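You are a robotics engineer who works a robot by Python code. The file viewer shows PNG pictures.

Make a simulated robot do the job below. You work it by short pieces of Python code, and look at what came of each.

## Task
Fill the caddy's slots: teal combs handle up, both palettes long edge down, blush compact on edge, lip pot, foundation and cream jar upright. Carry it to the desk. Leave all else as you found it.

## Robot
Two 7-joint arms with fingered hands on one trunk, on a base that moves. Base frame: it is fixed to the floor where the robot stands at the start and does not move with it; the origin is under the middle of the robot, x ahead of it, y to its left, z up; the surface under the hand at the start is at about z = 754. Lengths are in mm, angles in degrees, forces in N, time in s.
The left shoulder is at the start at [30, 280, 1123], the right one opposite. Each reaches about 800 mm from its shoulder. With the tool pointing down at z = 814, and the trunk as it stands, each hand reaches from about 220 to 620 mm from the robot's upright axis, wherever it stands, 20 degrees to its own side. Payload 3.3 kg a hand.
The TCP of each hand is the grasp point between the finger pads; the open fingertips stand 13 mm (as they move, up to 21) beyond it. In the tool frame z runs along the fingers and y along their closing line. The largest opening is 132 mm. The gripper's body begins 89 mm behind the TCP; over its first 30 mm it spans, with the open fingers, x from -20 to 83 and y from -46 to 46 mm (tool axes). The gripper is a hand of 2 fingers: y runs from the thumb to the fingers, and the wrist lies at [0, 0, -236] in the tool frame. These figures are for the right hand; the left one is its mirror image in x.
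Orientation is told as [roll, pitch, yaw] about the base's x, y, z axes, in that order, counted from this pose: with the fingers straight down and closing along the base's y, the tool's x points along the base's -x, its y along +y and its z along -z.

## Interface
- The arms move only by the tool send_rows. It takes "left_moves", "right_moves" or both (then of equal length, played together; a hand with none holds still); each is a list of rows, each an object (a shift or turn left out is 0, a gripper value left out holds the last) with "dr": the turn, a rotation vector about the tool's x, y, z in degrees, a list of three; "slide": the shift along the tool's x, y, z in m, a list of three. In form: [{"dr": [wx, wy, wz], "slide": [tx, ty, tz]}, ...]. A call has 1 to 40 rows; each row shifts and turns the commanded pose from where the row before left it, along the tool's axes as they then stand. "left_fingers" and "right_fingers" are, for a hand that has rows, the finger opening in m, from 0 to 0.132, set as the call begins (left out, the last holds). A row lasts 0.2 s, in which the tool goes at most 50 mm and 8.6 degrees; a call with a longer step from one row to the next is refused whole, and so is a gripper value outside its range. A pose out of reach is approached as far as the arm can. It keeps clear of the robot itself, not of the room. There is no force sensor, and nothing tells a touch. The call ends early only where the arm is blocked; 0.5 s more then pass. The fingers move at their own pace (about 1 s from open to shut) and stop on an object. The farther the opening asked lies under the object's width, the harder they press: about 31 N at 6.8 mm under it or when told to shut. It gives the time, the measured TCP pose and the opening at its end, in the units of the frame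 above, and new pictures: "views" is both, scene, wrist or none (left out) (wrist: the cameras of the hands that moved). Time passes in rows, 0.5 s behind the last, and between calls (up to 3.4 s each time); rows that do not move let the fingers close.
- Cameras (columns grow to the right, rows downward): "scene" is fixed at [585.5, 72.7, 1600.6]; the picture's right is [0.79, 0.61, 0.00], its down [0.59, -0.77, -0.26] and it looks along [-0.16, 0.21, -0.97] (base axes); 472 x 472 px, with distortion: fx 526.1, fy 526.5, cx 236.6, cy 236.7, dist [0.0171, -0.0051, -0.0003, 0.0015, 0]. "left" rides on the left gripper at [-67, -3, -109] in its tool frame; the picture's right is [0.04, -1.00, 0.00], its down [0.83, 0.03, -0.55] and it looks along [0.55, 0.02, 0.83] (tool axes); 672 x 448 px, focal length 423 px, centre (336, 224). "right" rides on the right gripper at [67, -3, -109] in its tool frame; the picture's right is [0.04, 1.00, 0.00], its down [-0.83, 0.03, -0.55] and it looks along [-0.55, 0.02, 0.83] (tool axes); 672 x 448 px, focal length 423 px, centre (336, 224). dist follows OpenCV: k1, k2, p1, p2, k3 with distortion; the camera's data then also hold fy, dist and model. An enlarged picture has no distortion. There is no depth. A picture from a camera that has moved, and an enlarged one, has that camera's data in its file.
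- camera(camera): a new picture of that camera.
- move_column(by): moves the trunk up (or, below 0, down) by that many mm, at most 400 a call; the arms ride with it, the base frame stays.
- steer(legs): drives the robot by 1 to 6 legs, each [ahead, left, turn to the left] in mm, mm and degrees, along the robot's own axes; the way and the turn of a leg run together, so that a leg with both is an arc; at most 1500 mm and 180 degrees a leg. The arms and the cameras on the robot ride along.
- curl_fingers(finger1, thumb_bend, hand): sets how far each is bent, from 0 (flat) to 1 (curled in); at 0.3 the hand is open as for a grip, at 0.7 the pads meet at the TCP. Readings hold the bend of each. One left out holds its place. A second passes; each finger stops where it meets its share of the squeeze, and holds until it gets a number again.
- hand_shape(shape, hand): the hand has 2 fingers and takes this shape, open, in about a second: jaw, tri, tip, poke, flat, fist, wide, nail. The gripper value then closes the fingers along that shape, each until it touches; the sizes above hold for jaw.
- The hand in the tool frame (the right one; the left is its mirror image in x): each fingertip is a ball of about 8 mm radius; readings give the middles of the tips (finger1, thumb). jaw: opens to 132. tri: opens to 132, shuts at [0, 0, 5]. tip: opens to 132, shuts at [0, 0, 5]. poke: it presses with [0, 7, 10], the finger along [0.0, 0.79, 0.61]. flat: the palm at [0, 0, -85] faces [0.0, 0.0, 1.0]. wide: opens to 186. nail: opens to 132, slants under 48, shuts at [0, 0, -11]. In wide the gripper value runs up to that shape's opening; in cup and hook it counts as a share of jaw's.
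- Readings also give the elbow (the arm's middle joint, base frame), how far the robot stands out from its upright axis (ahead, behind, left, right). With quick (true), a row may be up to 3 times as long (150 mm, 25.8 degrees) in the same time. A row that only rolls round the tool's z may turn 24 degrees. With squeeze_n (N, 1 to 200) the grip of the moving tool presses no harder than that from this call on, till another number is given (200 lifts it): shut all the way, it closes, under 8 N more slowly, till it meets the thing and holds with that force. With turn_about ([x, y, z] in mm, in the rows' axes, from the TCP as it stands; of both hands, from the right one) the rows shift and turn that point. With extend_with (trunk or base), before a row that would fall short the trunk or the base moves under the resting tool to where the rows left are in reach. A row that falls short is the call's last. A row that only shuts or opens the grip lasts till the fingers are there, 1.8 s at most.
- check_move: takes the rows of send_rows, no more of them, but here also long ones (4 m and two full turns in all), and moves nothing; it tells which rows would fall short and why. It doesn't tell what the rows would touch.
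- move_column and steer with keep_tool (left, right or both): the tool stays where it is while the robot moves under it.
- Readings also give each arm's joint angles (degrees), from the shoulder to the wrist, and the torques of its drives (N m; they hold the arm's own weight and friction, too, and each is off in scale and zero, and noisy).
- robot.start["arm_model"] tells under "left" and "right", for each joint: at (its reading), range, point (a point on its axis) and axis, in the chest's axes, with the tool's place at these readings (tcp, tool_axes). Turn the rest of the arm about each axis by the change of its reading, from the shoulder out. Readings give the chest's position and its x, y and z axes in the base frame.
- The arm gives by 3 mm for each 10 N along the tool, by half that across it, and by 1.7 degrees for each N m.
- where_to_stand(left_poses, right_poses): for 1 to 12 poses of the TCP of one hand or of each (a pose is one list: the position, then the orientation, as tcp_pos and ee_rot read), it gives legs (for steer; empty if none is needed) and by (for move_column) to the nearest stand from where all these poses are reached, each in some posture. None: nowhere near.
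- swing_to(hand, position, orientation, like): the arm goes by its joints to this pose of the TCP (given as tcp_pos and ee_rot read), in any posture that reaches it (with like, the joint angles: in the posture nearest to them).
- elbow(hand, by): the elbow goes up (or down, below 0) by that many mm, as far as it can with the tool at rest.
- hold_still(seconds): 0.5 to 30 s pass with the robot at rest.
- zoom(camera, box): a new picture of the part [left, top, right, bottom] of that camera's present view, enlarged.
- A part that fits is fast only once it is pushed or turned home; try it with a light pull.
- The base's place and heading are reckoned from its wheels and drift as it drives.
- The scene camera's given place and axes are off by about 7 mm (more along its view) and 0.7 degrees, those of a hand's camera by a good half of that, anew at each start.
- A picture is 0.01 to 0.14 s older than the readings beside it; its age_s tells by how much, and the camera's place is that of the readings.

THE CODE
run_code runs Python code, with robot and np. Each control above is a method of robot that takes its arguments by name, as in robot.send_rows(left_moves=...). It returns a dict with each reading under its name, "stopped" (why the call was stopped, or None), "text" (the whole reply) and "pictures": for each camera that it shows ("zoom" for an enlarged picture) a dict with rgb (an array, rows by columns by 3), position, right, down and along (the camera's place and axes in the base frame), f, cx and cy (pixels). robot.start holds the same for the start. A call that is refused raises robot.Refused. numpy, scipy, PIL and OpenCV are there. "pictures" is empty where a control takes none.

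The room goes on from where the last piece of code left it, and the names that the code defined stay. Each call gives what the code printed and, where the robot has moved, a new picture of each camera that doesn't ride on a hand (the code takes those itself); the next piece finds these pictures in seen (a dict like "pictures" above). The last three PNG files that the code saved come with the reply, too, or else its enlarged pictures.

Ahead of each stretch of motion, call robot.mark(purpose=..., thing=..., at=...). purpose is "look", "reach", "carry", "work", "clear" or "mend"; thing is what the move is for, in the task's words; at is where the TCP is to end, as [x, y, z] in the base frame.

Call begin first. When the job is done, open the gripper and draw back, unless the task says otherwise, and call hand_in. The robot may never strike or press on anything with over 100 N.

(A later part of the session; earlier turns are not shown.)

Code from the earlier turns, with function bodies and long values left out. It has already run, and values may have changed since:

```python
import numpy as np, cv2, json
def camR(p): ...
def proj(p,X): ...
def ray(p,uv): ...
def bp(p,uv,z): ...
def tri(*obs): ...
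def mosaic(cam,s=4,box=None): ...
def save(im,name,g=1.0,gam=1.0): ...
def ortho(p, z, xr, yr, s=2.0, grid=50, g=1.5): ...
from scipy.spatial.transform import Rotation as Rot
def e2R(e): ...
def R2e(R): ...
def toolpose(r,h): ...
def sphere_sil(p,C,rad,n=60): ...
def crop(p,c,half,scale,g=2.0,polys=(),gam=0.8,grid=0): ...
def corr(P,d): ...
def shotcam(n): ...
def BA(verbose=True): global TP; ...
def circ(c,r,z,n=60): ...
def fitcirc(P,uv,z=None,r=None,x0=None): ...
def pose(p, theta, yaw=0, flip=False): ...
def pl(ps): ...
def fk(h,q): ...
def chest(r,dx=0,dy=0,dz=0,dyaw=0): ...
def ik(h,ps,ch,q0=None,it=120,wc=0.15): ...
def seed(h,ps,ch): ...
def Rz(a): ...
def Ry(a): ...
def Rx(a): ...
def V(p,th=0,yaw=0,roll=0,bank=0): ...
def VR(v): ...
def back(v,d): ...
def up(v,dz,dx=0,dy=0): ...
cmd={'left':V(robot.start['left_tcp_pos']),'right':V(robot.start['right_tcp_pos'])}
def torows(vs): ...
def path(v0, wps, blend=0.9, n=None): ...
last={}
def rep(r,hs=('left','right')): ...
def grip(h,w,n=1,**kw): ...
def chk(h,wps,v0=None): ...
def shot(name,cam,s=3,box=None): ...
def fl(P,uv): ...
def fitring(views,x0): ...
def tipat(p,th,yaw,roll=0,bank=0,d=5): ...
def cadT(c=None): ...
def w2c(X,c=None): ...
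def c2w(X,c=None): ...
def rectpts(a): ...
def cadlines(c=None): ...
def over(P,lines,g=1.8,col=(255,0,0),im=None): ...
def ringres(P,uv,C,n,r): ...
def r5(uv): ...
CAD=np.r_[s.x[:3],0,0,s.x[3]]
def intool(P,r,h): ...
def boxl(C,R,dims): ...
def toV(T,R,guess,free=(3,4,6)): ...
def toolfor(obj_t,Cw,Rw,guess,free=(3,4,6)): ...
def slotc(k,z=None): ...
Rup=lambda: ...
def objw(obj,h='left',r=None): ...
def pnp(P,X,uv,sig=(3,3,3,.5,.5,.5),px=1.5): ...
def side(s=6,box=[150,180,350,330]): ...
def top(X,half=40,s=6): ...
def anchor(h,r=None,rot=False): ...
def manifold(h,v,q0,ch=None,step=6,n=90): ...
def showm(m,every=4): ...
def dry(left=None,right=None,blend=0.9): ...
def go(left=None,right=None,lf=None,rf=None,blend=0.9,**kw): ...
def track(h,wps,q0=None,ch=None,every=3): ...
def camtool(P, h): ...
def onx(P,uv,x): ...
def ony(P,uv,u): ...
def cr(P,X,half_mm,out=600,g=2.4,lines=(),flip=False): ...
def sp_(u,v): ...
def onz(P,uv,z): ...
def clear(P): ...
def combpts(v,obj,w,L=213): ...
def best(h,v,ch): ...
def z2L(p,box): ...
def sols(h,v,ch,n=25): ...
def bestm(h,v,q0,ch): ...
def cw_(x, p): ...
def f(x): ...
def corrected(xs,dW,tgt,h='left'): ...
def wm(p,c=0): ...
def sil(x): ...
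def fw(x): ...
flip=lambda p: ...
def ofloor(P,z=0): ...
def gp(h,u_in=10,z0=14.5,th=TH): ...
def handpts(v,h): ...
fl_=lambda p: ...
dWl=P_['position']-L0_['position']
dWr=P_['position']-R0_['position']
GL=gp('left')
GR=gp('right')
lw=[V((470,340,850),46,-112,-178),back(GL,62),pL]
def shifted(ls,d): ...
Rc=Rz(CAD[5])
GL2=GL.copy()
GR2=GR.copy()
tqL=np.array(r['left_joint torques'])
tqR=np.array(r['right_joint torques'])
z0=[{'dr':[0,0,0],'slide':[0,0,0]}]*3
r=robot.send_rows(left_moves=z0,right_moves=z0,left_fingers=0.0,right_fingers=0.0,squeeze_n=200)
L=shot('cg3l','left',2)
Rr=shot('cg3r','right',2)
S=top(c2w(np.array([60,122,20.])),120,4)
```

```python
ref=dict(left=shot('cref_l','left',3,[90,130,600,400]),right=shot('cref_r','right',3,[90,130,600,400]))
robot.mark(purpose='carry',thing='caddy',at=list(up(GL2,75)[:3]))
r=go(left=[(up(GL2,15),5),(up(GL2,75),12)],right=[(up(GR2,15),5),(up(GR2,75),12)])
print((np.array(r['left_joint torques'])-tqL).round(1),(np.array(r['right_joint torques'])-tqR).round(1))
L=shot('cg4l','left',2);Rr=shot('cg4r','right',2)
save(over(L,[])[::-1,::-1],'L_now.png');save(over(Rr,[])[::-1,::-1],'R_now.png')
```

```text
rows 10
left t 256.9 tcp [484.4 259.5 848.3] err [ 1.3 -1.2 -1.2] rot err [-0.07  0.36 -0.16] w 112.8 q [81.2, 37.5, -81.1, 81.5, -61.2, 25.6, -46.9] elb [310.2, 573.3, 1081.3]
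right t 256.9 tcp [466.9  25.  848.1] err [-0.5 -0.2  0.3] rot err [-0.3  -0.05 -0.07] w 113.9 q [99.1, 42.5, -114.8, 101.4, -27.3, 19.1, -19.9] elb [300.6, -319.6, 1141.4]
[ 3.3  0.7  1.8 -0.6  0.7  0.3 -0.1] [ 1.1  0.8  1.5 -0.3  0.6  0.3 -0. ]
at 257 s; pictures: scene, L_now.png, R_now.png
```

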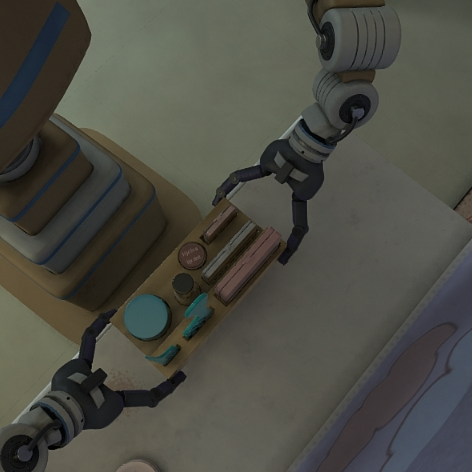

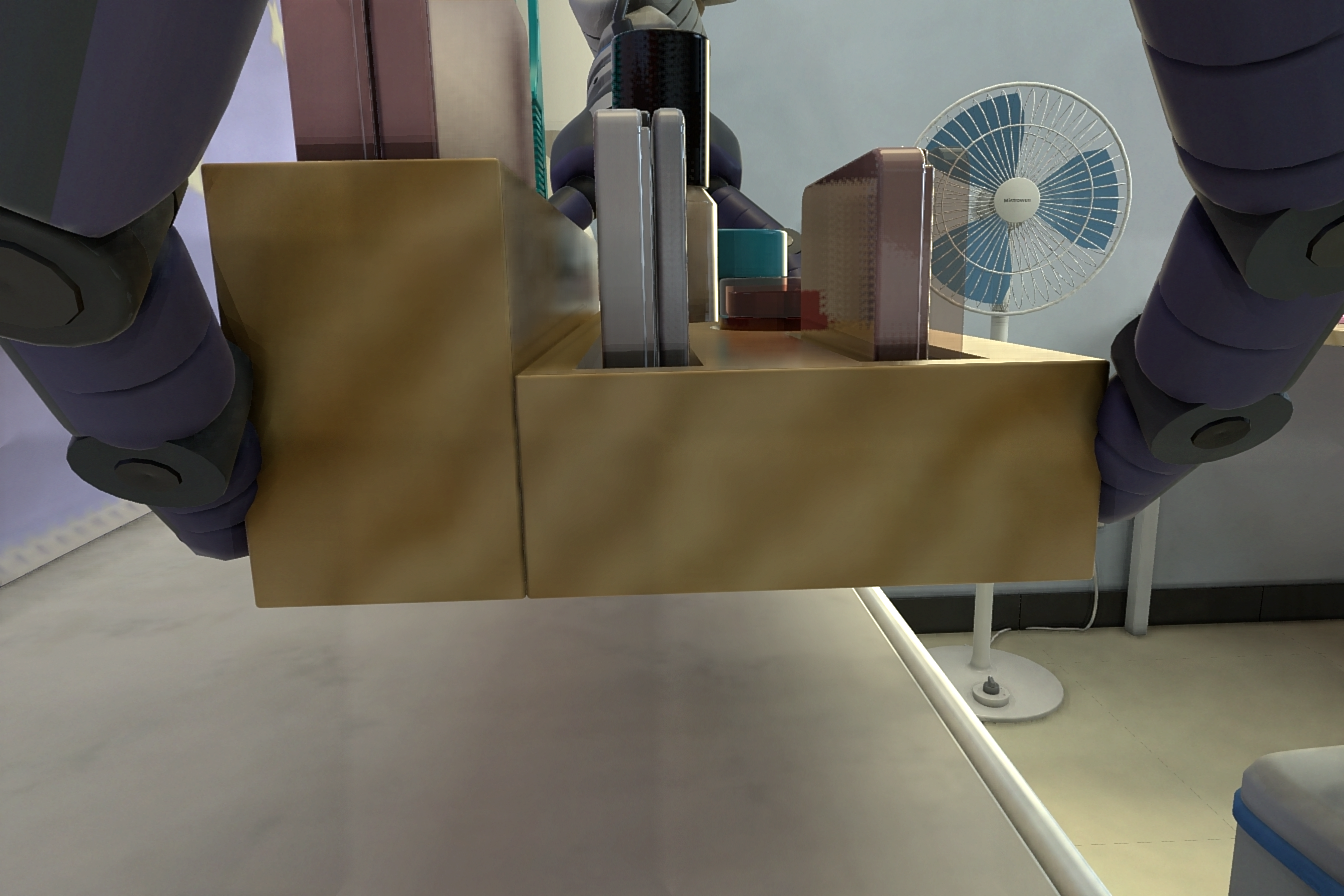

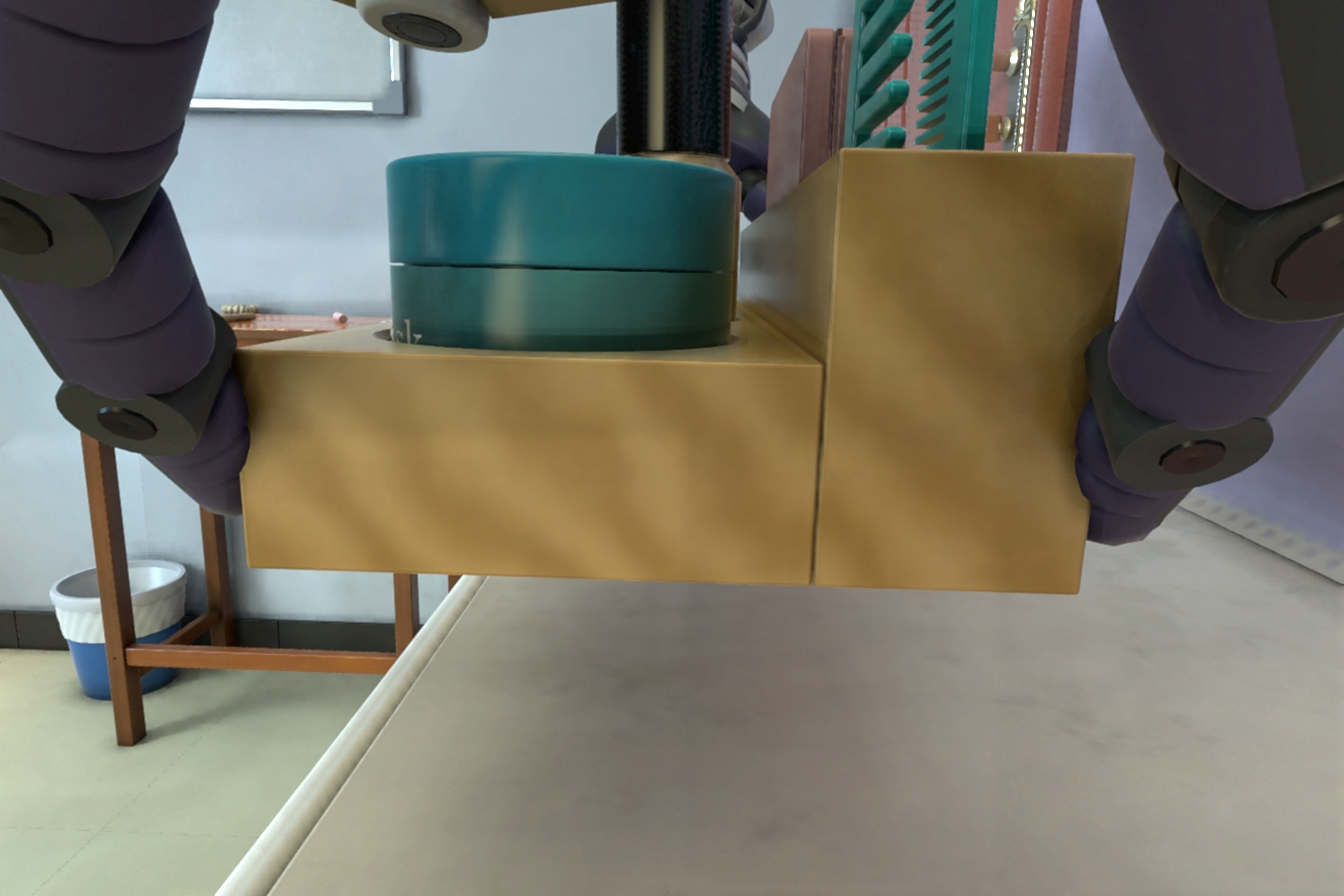

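```python
D1=shotcam('desk1');D2=shotcam('desk2')
def F(P,p): H,W=P['rgb'].shape[:2];return np.array([W-1,H-1])-np.array(p,float)
# desk frame: origin front right top corner, a to the left along the front, b into the desk
yawD=np.radians(-4.4);aD=-np.array([np.cos(yawD),np.sin(yawD),0]);bD=np.array([-np.sin(yawD),np.cos(yawD),0]);OD=np.array([111,1291,763.])
def dc(X): X=np.atleast_2d(X)-OD;return np.c_[X@aD,X@bD,X[:,2]].round(0)
ptsD=np.array([OD,OD+388*bD]);ft=np.array([[68,1314,0],[98,1311,0],[-451,1354,0],[-422,1351,0.]])
P1,d1,e1=pnp(D1,np.vstack([ptsD,ft]),F(D1,[[618,134],[735,89],[683,954],[716,953],[99,976],[133,975]]),sig=(2,2,2,.3,.3,.3));print(d1,e1)
P2,d2,e2=pnp(D2,ptsD,F(D2,[[922,216],[1109,194]]),sig=(2,2,2,.3,.3,.3));print(d2,e2)
print('marker',dc(onz(P1,F(D1,[[567,115],[641,99]]),763+7)),dc(onz(P2,F(D2,[[862,194],[972,190]]),763+7)))
print('pink',dc(onz(P1,F(D1,[[470,99],[447,88]]),763+8)),dc(onz(P2,F(D2,[[741,182],[718,177]]),763+8)))
print('pen',dc(onz(P2,F(D2,[[365,181],[478,175]]),763+8)),dc(onz(P2,F(D2,[[365,193],[478,187]]),763)))
print('scrunchie',dc(onz(P2,F(D2,[[380,163],[492,163]]),763+9)),dc(onz(P2,F(D2,[[485,174]]),763)))
print('front edge',dc(onz(P2,F(D2,[[275,201],[640,209]]),763)),'back edge',dc(onz(P2,F(D2,[[270,172],[640,180]]),763)))
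D3=shot('desk3','right',6,[470,270,580,310]);save(over(D3,[])[::-1,::-1],'desk.png')
print(dc(ft))
```

```text
[-0.65 -0.33  0.   -0.03  0.03 -0.03] [-1.3 -1.1  1.1  1.5 -0.5  0.   0.  -0.2 -0.1  0.1  0.6 -0.1]
[-0.88 -0.19  0.53 -0.1  -0.02 -0.07] [-2.6 -0.5  2.9  0.6]
marker [[ 60.  69.   7.]
 [ 37. 200.   7.]] [[ 68.  98.   7.]
 [ 36. 202.   7.]]
pink [[172. 172.   8.]
 [224. 263.   8.]] [[179. 198.   8.]
 [222. 269.   8.]]
pen [[337.  56.   8.]
 [339. 188.   8.]] [[353.  83.   0.]
 [347. 204.   0.]]
scrunchie [[470. 318.   9.]
 [425. 380.   9.]] [[448. 415.   0.]]
front edge [[337. -35.   0.]
 [153.  -8.   0.]] back edge [[559. 342.   0.]
 [326. 387.   0.]]
[[  45.   20. -763.]
 [  14.   19. -763.]
 [ 565.   20. -763.]
 [ 536.   19. -763.]]
at 257 s; pictures: desk.png
```

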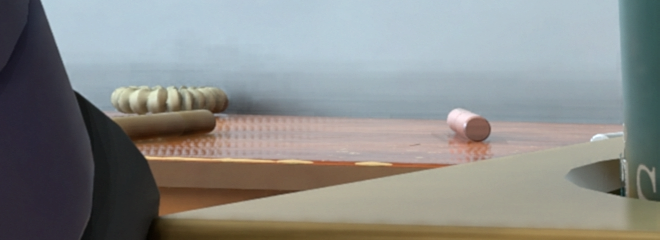

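```python
def leg(a,b):
    ph=np.radians(b[2]-a[2]);d=np.array(b[:2])-a[:2];an=np.radians(a[2])+ph/2
    k=(ph/2)/np.sin(ph/2) if abs(ph)>1e-6 else 1
    return [float(round(k*(d[0]*np.cos(an)+d[1]*np.sin(an)))),float(round(k*(-d[0]*np.sin(an)+d[1]*np.cos(an)))),float(round(b[2]-a[2],1))]
W0=np.array(last['r']['robot x, y, heading']);print(W0)
W1=np.array([-95,480,42.]);W2=np.array([-105,905,88.])
legs=[leg(W0,W1),leg(W1,W2)];print(legs)
rb=last['r']
robot.mark(purpose='carry',thing='caddy',at=[-205,1350,848])
r=robot.steer(legs=legs);last['r']=r;print(r['text'])
L=shot('dk1l','left',2);Rr=shot('dk1r','right',2)
save(over(L,[])[::-1,::-1],'L_now.png');save(over(Rr,[])[::-1,::-1],'R_now.png')
```

```text
[4.060e+01 1.388e+02 1.000e-01]
[[-4.0, 375.0, 41.9], [391.0, 194.0, 46.0]]
time_s: 262.7
left_tcp_pos: [-218.3, 1384.2, 849.5]
left_ee_rot: [0.3, 45.0, 173.4]
left_gripper_width: 112.2
left_shape: jaw
left_bend: [0.37, 0.36]
left_fingertips: [[-0.9, 62.9, 5.1], [0.1, -65.7, 4.8]]
left_joint angles: [81.2, 37.6, -81.1, 81.6, -61.2, 25.5, -47.0]
left_joint torques: [14.88, 1.35, 8.78, 0.37, 1.3, 0.92, -0.2]
left_elbow: [-535.5, 1223.5, 1085.2]
right_tcp_pos: [15.1, 1360.5, 847.4]
right_ee_rot: [-0.1, -44.9, 173.5]
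right_gripper_width: 113.9
right_shape: jaw
right_bend: [0.36, 0.36]
right_fingertips: [[-0.5, 63.7, 5.8], [0.7, -65.4, 4.7]]
right_joint angles: [99.1, 42.5, -114.8, 101.5, -27.2, 19.0, -19.9]
right_joint torques: [13.68, 0.0, 5.73, -0.63, 1.56, 0.5, 0.02]
right_elbow: [357.2, 1178.9, 1141.3]
trunk travel left (down, up): [-410.0, 351.0]
robot x, y, heading: [-108.3, 934.7, 87.9]
stands out: [525.0, 311.0, 504.0, 531.0]
chest position: [-110.7, 951.5, 1127.2]
chest axes: [[0.0354, 0.998, -0.0532], [-0.9994, 0.0354, 0.0], [0.0018, 0.0532, 0.9986]]
at 263 s; pictures: scene, L_now.png, R_now.png
```

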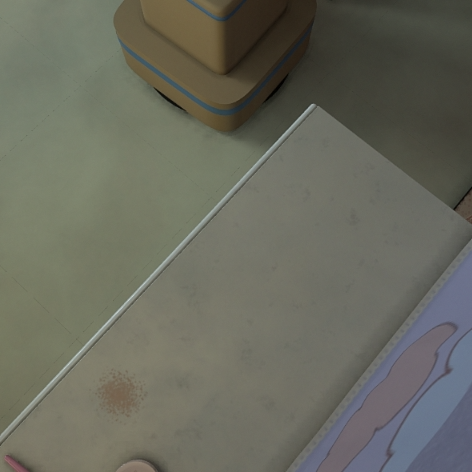

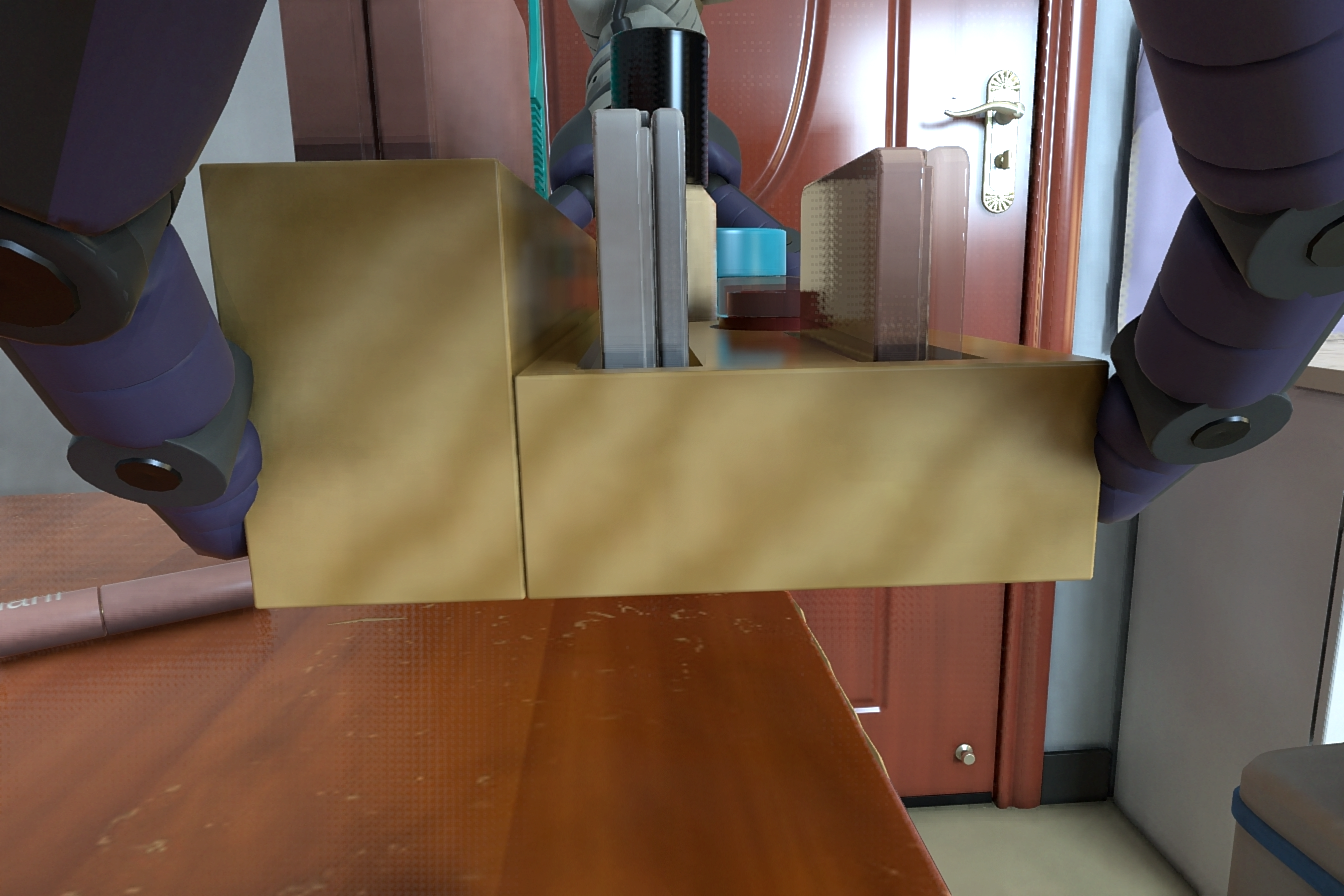

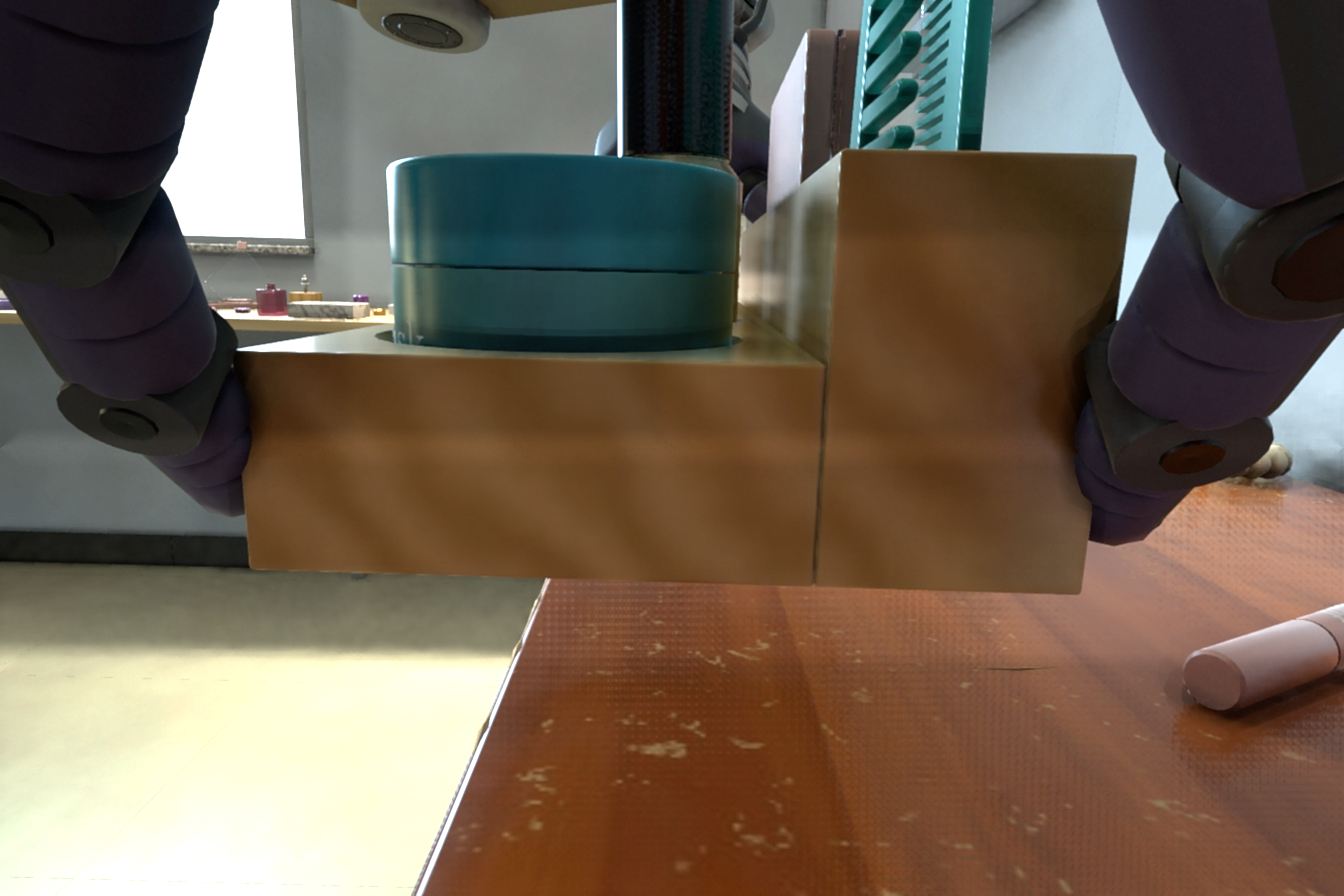

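```python
L=shot('dk1l3','left',3);Rr=shot('dk1r3','right',3)
def od(P,z,s=2.5,ar=(-20,560),br=(-40,330),g=1.7):
    a=np.arange(ar[1],ar[0],-1/s);b=np.arange(br[1],br[0],-1/s);A,B=np.meshgrid(a,b)
    X=OD+A.reshape(-1,1)*aD+B.reshape(-1,1)*bD;X[:,2]=z
    ok=((X-P['position'])@P['along']>20).reshape(A.shape)
    uv=proj(P,X).astype(np.float32).reshape(A.shape+(2,));uv[~ok]=-10
    im=cv2.remap(P['rgb'],uv[...,0],uv[...,1],cv2.INTER_LINEAR);im=np.ascontiguousarray(np.clip(im*g,0,255).astype(np.uint8));raw=im.copy()
    for x in range(0,ar[1],50):
        u=int((ar[1]-x)*s);cv2.line(im,(u,0),(u,im.shape[0]),(255,255,0),1);cv2.putText(im,str(x),(u+2,12),0,0.45,(255,255,0),1)
    for y in range(0,br[1],50):
        v=int((br[1]-y)*s);cv2.line(im,(0,v),(im.shape[1],v),(255,255,0),1);cv2.putText(im,str(y),(2,v-2),0,0.45,(255,255,0),1)
    return cv2.addWeighted(im,0.5,raw,0.5,0),raw
a,_=od(L,763,2);b,_=od(Rr,763,2);save(np.vstack([a,b]),'ortho.png')
print(dc(L['position']),dc(Rr['position']),dc(r['left_tcp_pos']),dc(r['right_tcp_pos']))
```

```text
[[455.  79. 113.]] [[-19.  60. 110.]] [[335.  68.  86.]] [[101.  62.  84.]]
at 263 s; pictures: ortho.png
```

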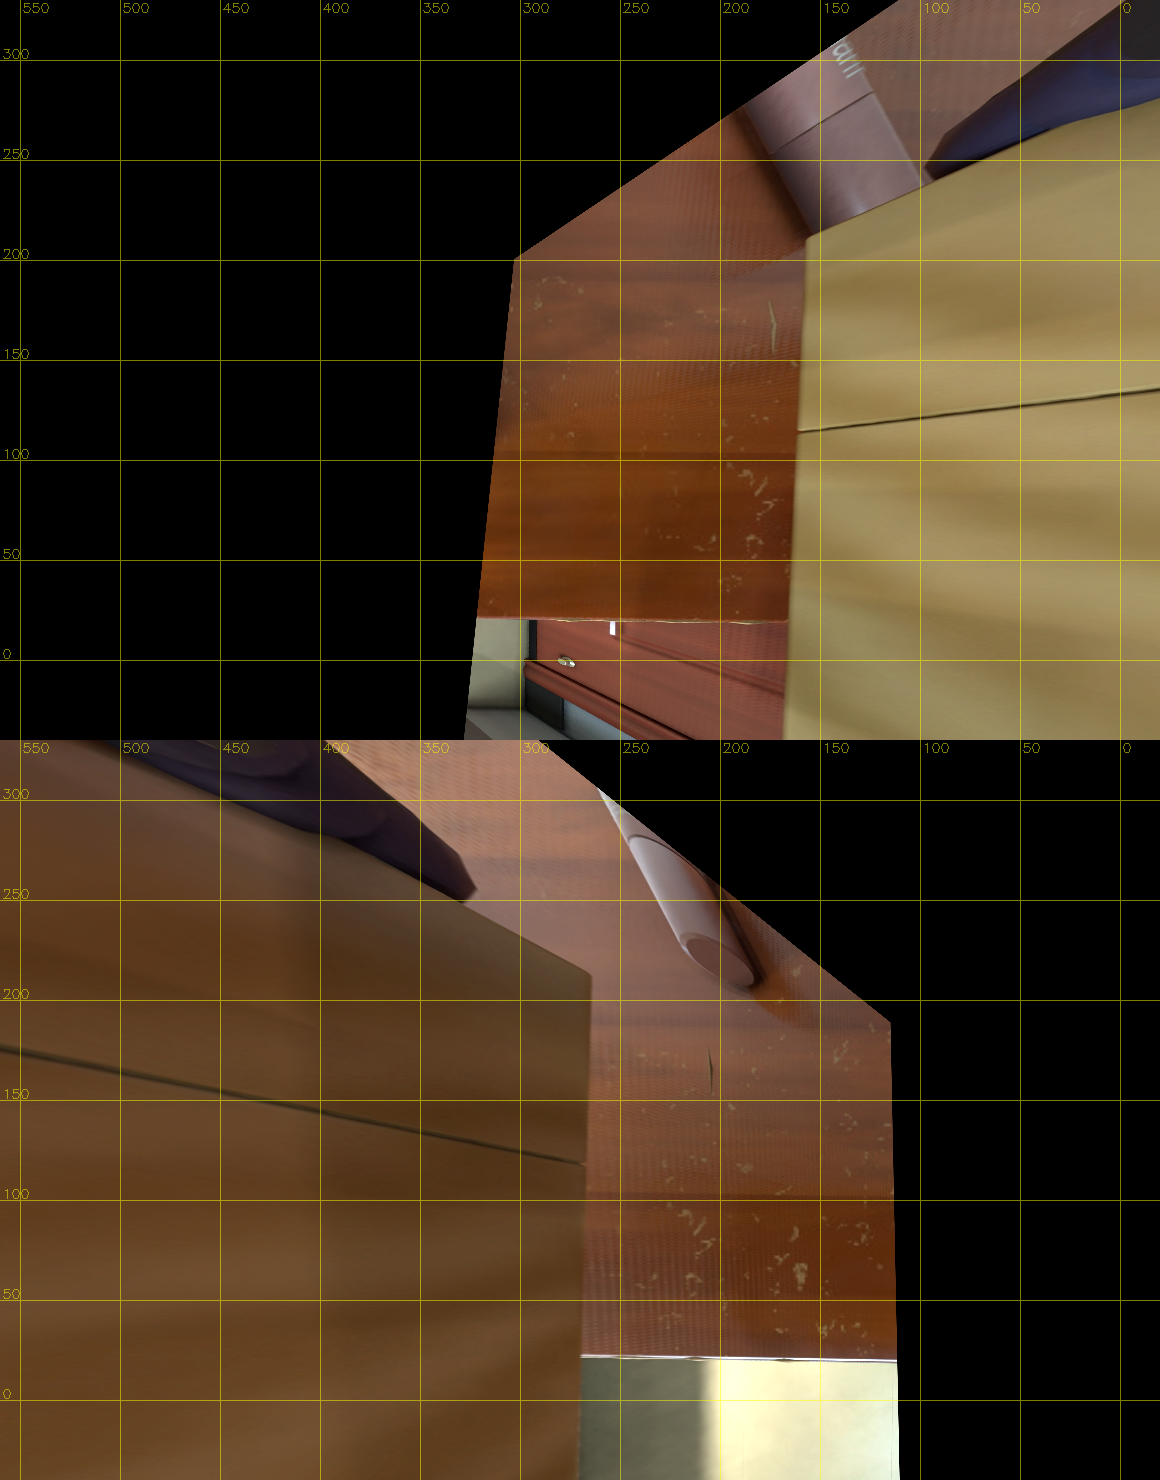

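```python
dpsi=r['robot x, y, heading'][2]-rb['robot x, y, heading'][2]
for h in('left','right'):
    cmd[h]=cmd[h].copy();cmd[h][4]+=dpsi;cmd[h][:3]=r[h+'_tcp_pos']
    T,R=toolpose(r,h);print(h,np.degrees(Rot.from_matrix(R@VR(cmd[h]).T).as_rotvec()).round(2))
out=[]
for P in(L,Rr):
    a,_=od(P,770,2)
    cv2.rectangle(a,(int((560-340.5)*2),int((330-173)*2)),(int((560-96)*2),int((330-53.5)*2)),(0,255,0),1);out.append(a[:,200:1100])
save(np.vstack(out),'ortho.png')
mv=48*bD
C0={h:cmd[h].copy() for h in cmd}
wps={h:[(up(C0[h],-8,*(0.75*mv[:2])),12),(up(C0[h],-52,*mv[:2]),12)] for h in C0}
print(dry(left=wps['left']+[up(C0['left'],-62,*mv[:2])],right=wps['right']+[up(C0['right'],-62,*mv[:2])]))
```

```text
left [-0.21  0.02 -0.11]
right [ 0.06 -0.11  0.13]
True
at 263 s; pictures: scene, ortho.png
```

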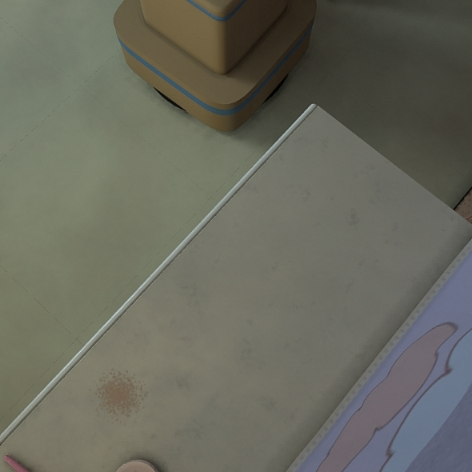

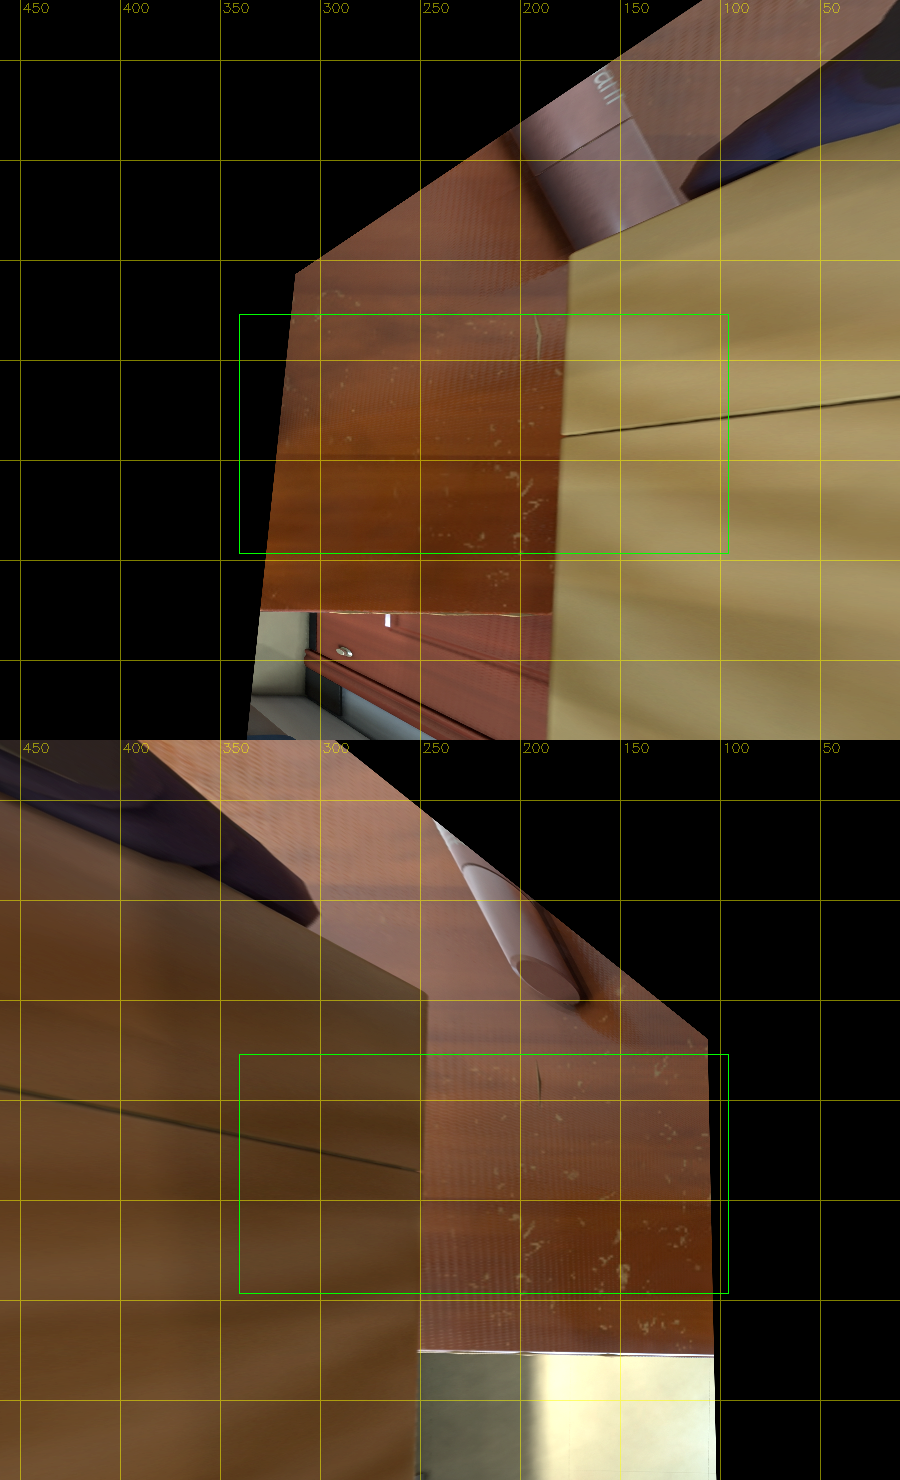

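```python
wps={h:[(up(C0[h],-10,*(0.7*mv[:2])),12),(up(C0[h],-35,*mv[:2]),12)] for h in C0}
robot.mark(purpose='carry',thing='caddy',at=list(up(C0['left'],-60,*mv[:2])[:3]))
r=go(left=wps['left'],right=wps['right'])
L=shot('dk2l','left',2);Rr=shot('dk2r','right',2)
save(over(L,[])[::-1,::-1],'L_now.png');save(over(Rr,[])[::-1,::-1],'R_now.png')
out=[]
for P in(L,Rr):
    a,_=od(P,770,2)
    cv2.rectangle(a,(int((560-340.5)*2),int((330-173)*2)),(int((560-96)*2),int((330-53.5)*2)),(0,255,0),1);out.append(a[100:,200:1100])
save(np.vstack(out),'ortho.png')
tqL=np.array(r['left_joint torques']);tqR=np.array(r['right_joint torques'])
```

```text
rows 8
left t 264.8 tcp [-213.1 1433.6  812.6] err [ 1.5  1.5 -1.9] rot err [-0.49  0.06 -0.3 ] w 112.1 q [83.1, 25.5, -90.5, 55.7, -59.7, 35.6, -58.6] elb [-478.8, 1248.5, 1081.7]
right t 264.8 tcp [  19.7 1408.4  813.2] err [0.9 0.  0.8] rot err [-0.03 -0.3  -0.  ] w 113.8 q [93.6, 34.9, -115.5, 83.6, -25.3, 26.9, -25.1] elb [327.5, 1205.0, 1120.0]
at 265 s; pictures: scene, L_now.png, R_now.png, ortho.png
```

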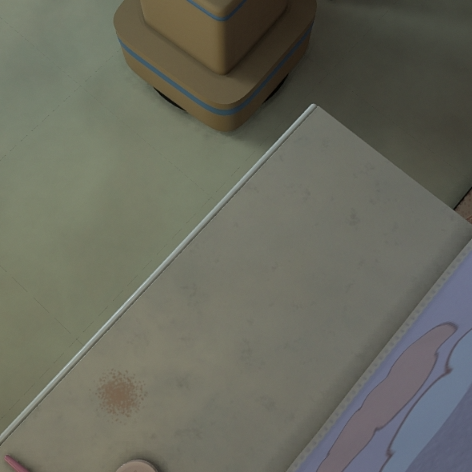

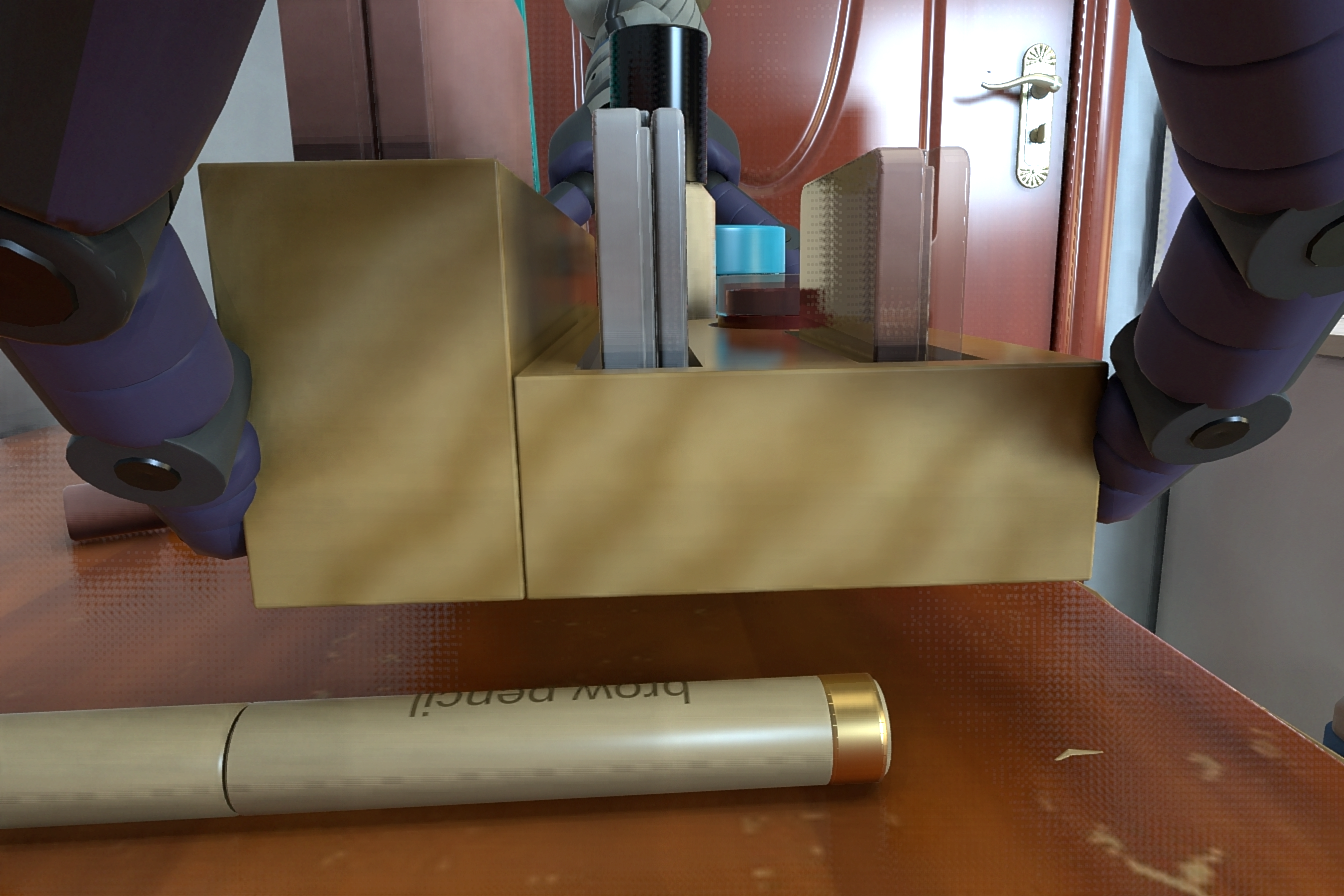

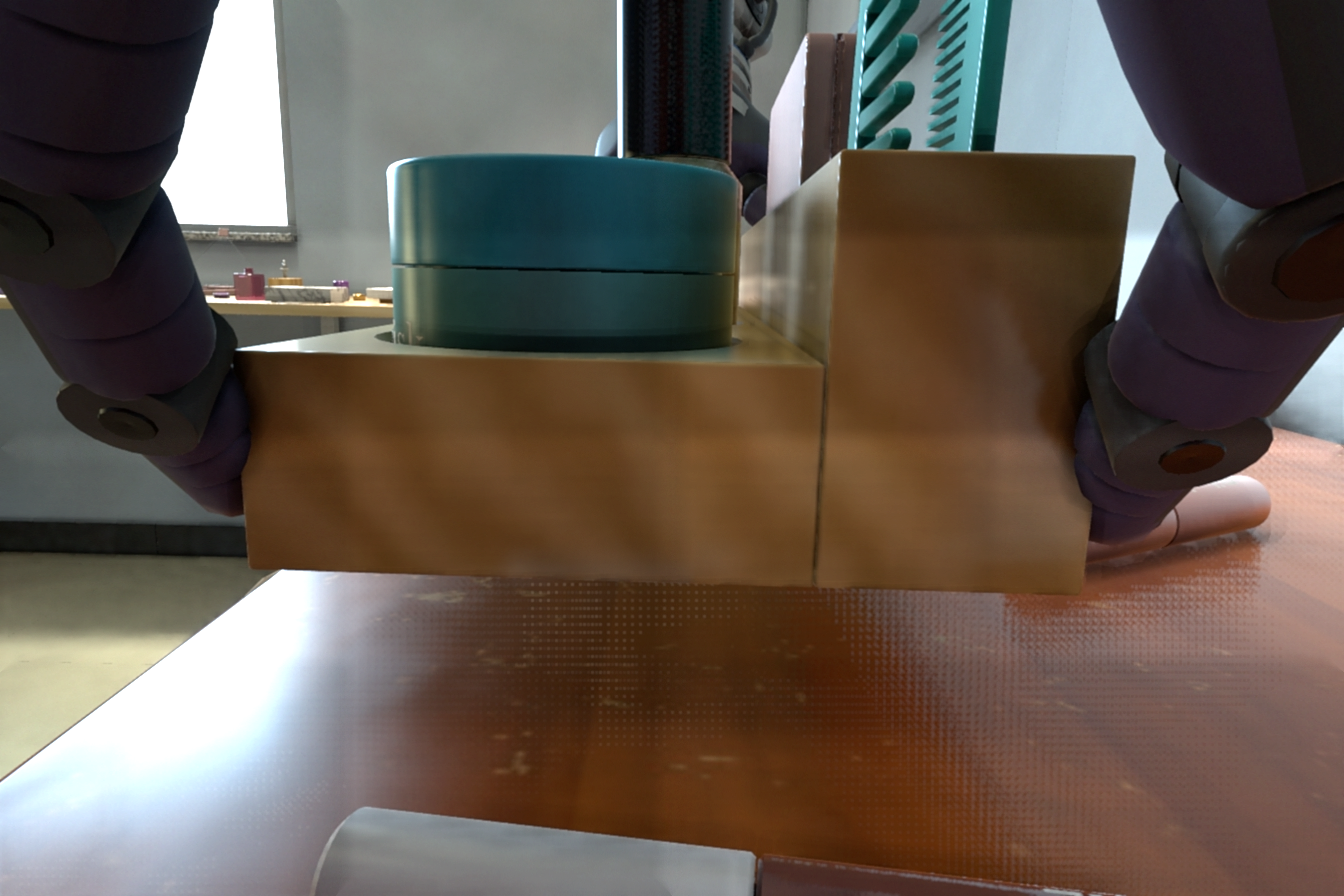

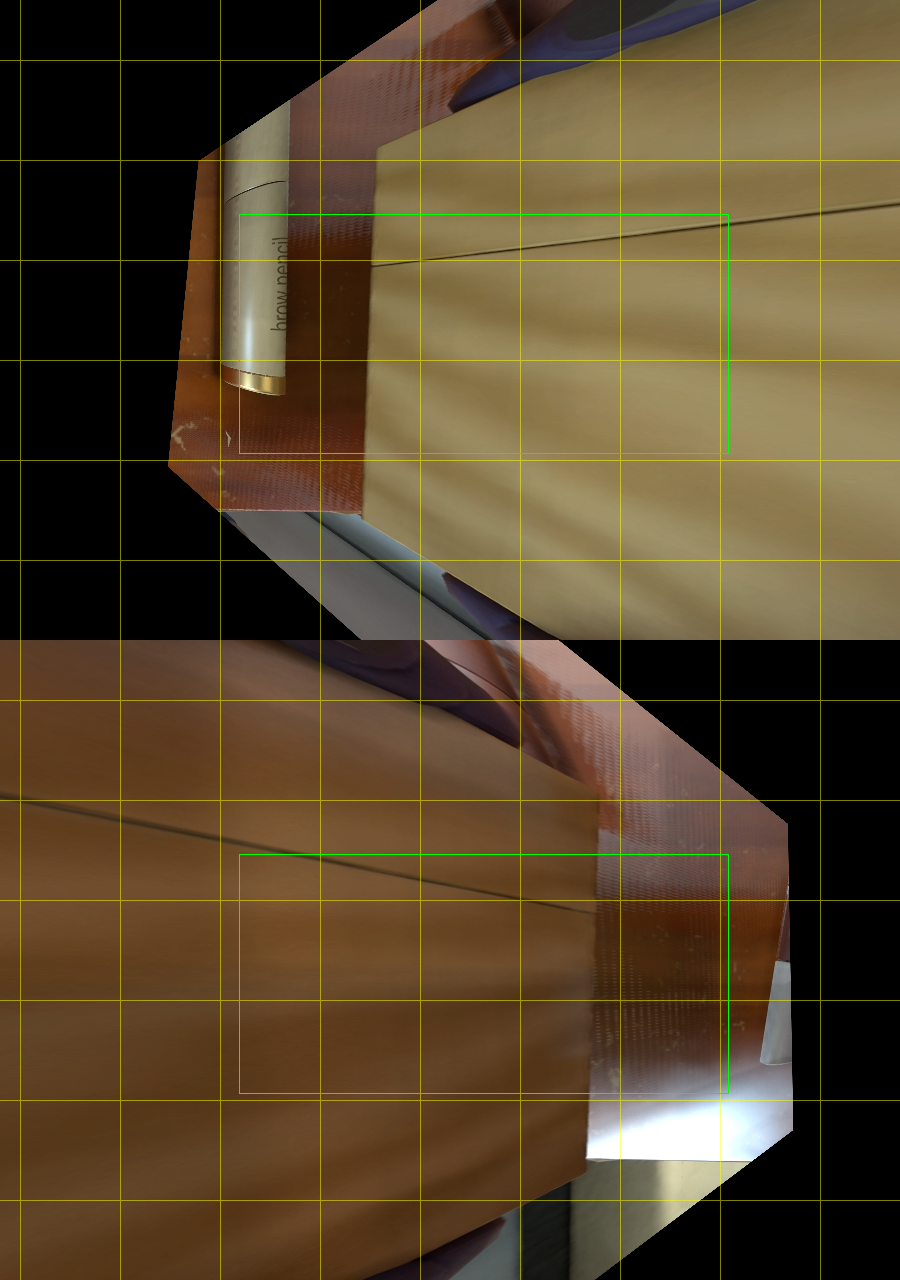

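```python
C1={h:cmd[h].copy() for h in cmd};sh=-17*aD
wps={h:[(up(C1[h],-4,*sh[:2]),7),(up(C1[h],-20,*sh[:2]),6)] for h in C1}
r=go(left=wps['left'],right=wps['right'],blend=0.7)
L=shot('dk3l','left',2);Rr=shot('dk3r','right',2)
save(over(L,[])[::-1,::-1],'L_now.png');save(over(Rr,[])[::-1,::-1],'R_now.png')
print((np.array(r['left_joint torques'])-tqL).round(1),(np.array(r['right_joint torques'])-tqR).round(1))
tqL=np.array(r['left_joint torques']);tqR=np.array(r['right_joint torques'])
```

```text
rows 7
left t 267.1 tcp [-196.6 1431.8  793.9] err [ 1.1  1.  -0.6] rot err [-0.47  0.25 -0.1 ] w 112.1 q [80.8, 23.0, -90.6, 54.2, -57.4, 34.1, -58.2] elb [-466.4, 1249.6, 1071.1]
right t 267.1 tcp [  35.5 1408.   793.8] err [-0.2  0.9  1.4] rot err [ 0.13 -0.12  0.16] w 114.0 q [91.2, 35.9, -116.4, 81.4, -24.0, 28.3, -28.3] elb [332.1, 1198.1, 1106.4]
[-1.4  0.5  0.1  1.  -0.1  0.   0. ] [ 0.5 -0.3 -0.1 -0.6 -0.1  0.  -0.1]
at 267 s; pictures: scene, L_now.png, R_now.png
```

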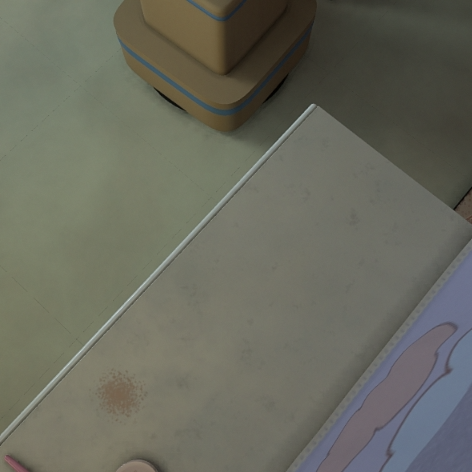

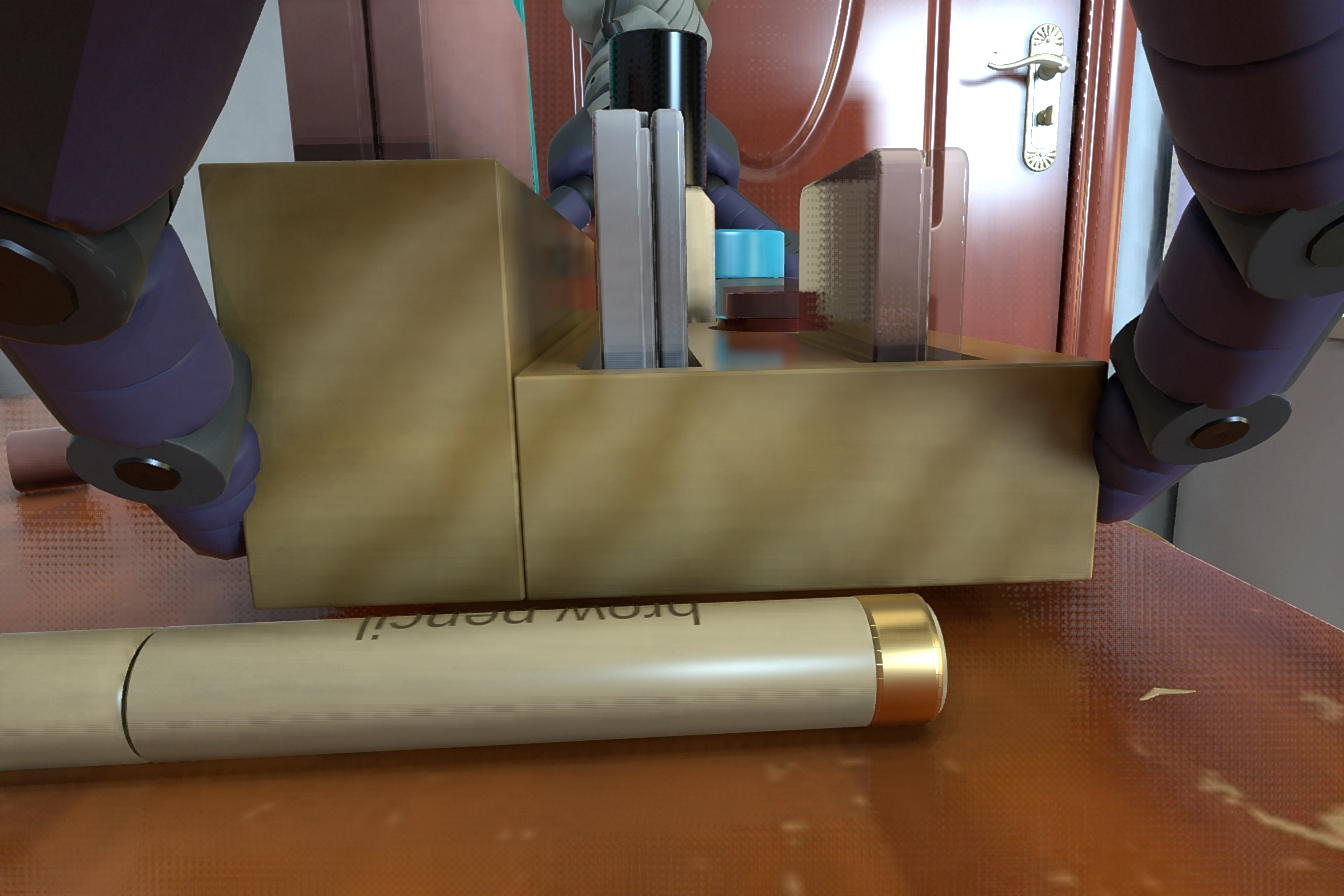

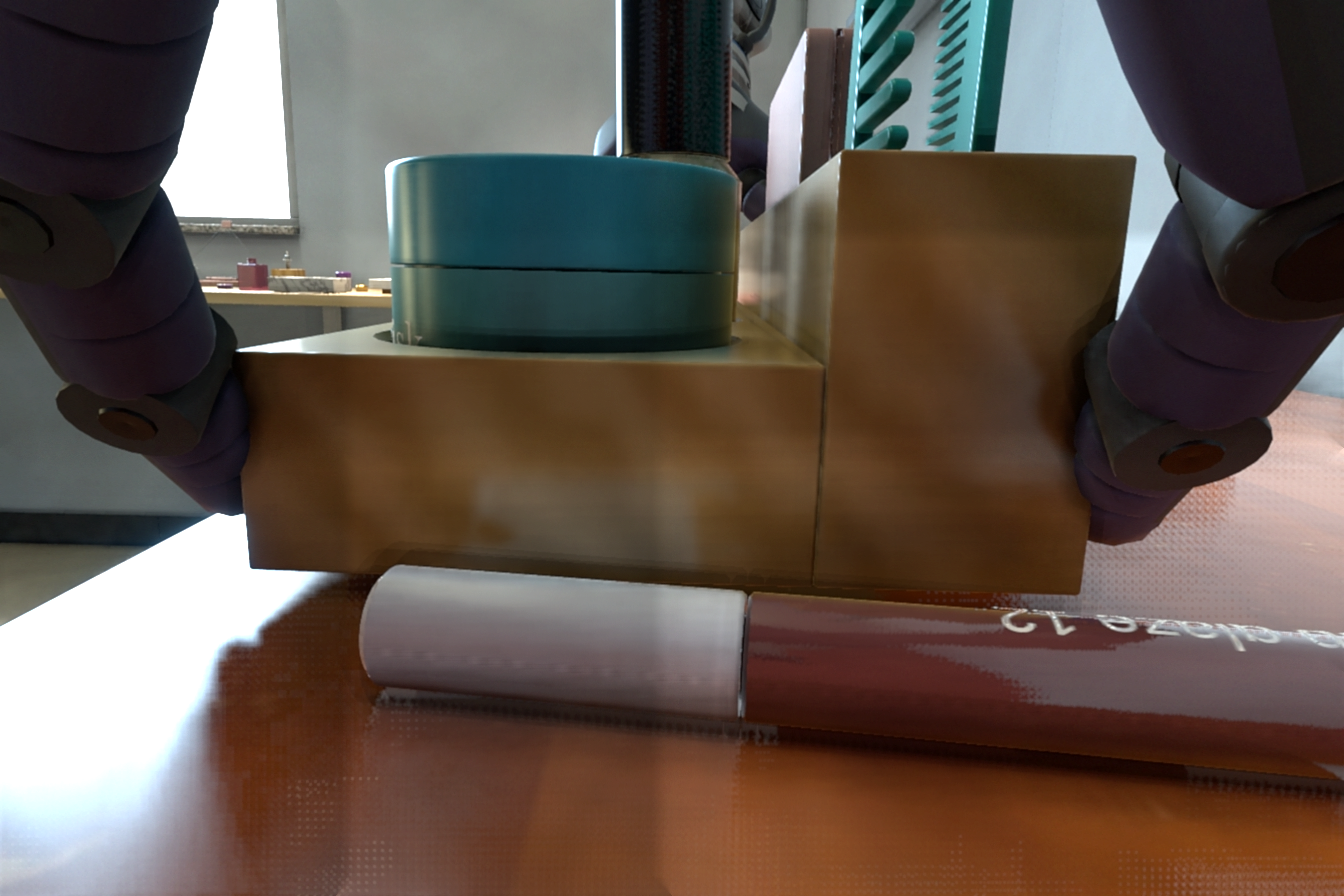

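```python
def stick(P,e1,e2):
    # centre and radius of a lying cylinder from its two silhouette edges (flipped pixels)
    d=ray(P,fl_([e1,e2]));c=dc(P['position'])[0];h=P['position'][2]-770
    el=[np.arctan2(-x[2],abs(x@aD)) for x in d];m=np.mean(el);w=abs(el[0]-el[1])/2;D_=h/(np.sin(m)+np.sin(w))
    return round(c[0]+np.sign(d[0]@aD)*D_*np.cos(m),1),round(D_*np.sin(w),1)
print('pencil',stick(shotcam('dk2l'),(820,675),(833,785)),stick(L,(855,597),(872,726)),'gloss',stick(Rr,(420,566),(420,690)))
print(dc(r['left_tcp_pos']),dc(r['right_tcp_pos']))
C2={h:cmd[h].copy() for h in cmd}
r=go(left=[(up(C2['left'],-7.0),2)],right=[(up(C2['right'],-6.2),2)],blend=0.6)
print((np.array(r['left_joint torques'])-tqL).round(1),(np.array(r['right_joint torques'])-tqR).round(1))
L=shot('dk4l','left',2);Rr=shot('dk4r','right',2)
save(over(L,[])[::-1,::-1],'L_now.png');save(over(Rr,[])[::-1,::-1],'R_now.png')
```

```text
pencil (np.float64(347.5), np.float64(7.2)) (np.float64(349.1), np.float64(7.2)) gloss (np.float64(55.5), np.float64(7.0))
[[317. 117.  31.]] [[ 84. 111.  31.]]
rows 5
left t 268.4 tcp [-195.4 1431.3  789.4] err [2.3 0.5 1.9] rot err [-0.38 -0.26 -0.06] w 112.0 q [80.5, 21.9, -91.7, 51.9, -56.8, 35.5, -59.1] elb [-461.1, 1249.8, 1066.9]
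right t 268.4 tcp [  36.1 1407.4  789.2] err [0.4 0.3 3. ] rot err [ 0.06 -0.11  0.03] w 114.0 q [90.5, 35.7, -116.4, 80.6, -23.7, 28.6, -28.6] elb [331.4, 1200.7, 1107.2]
[-2.  -0.1 -3.4 -1.2 -0.5 -1.4 -0. ] [-4.7 -0.7 -2.8  0.8 -1.6  0.   0. ]
at 268 s; pictures: scene, L_now.png, R_now.png
```

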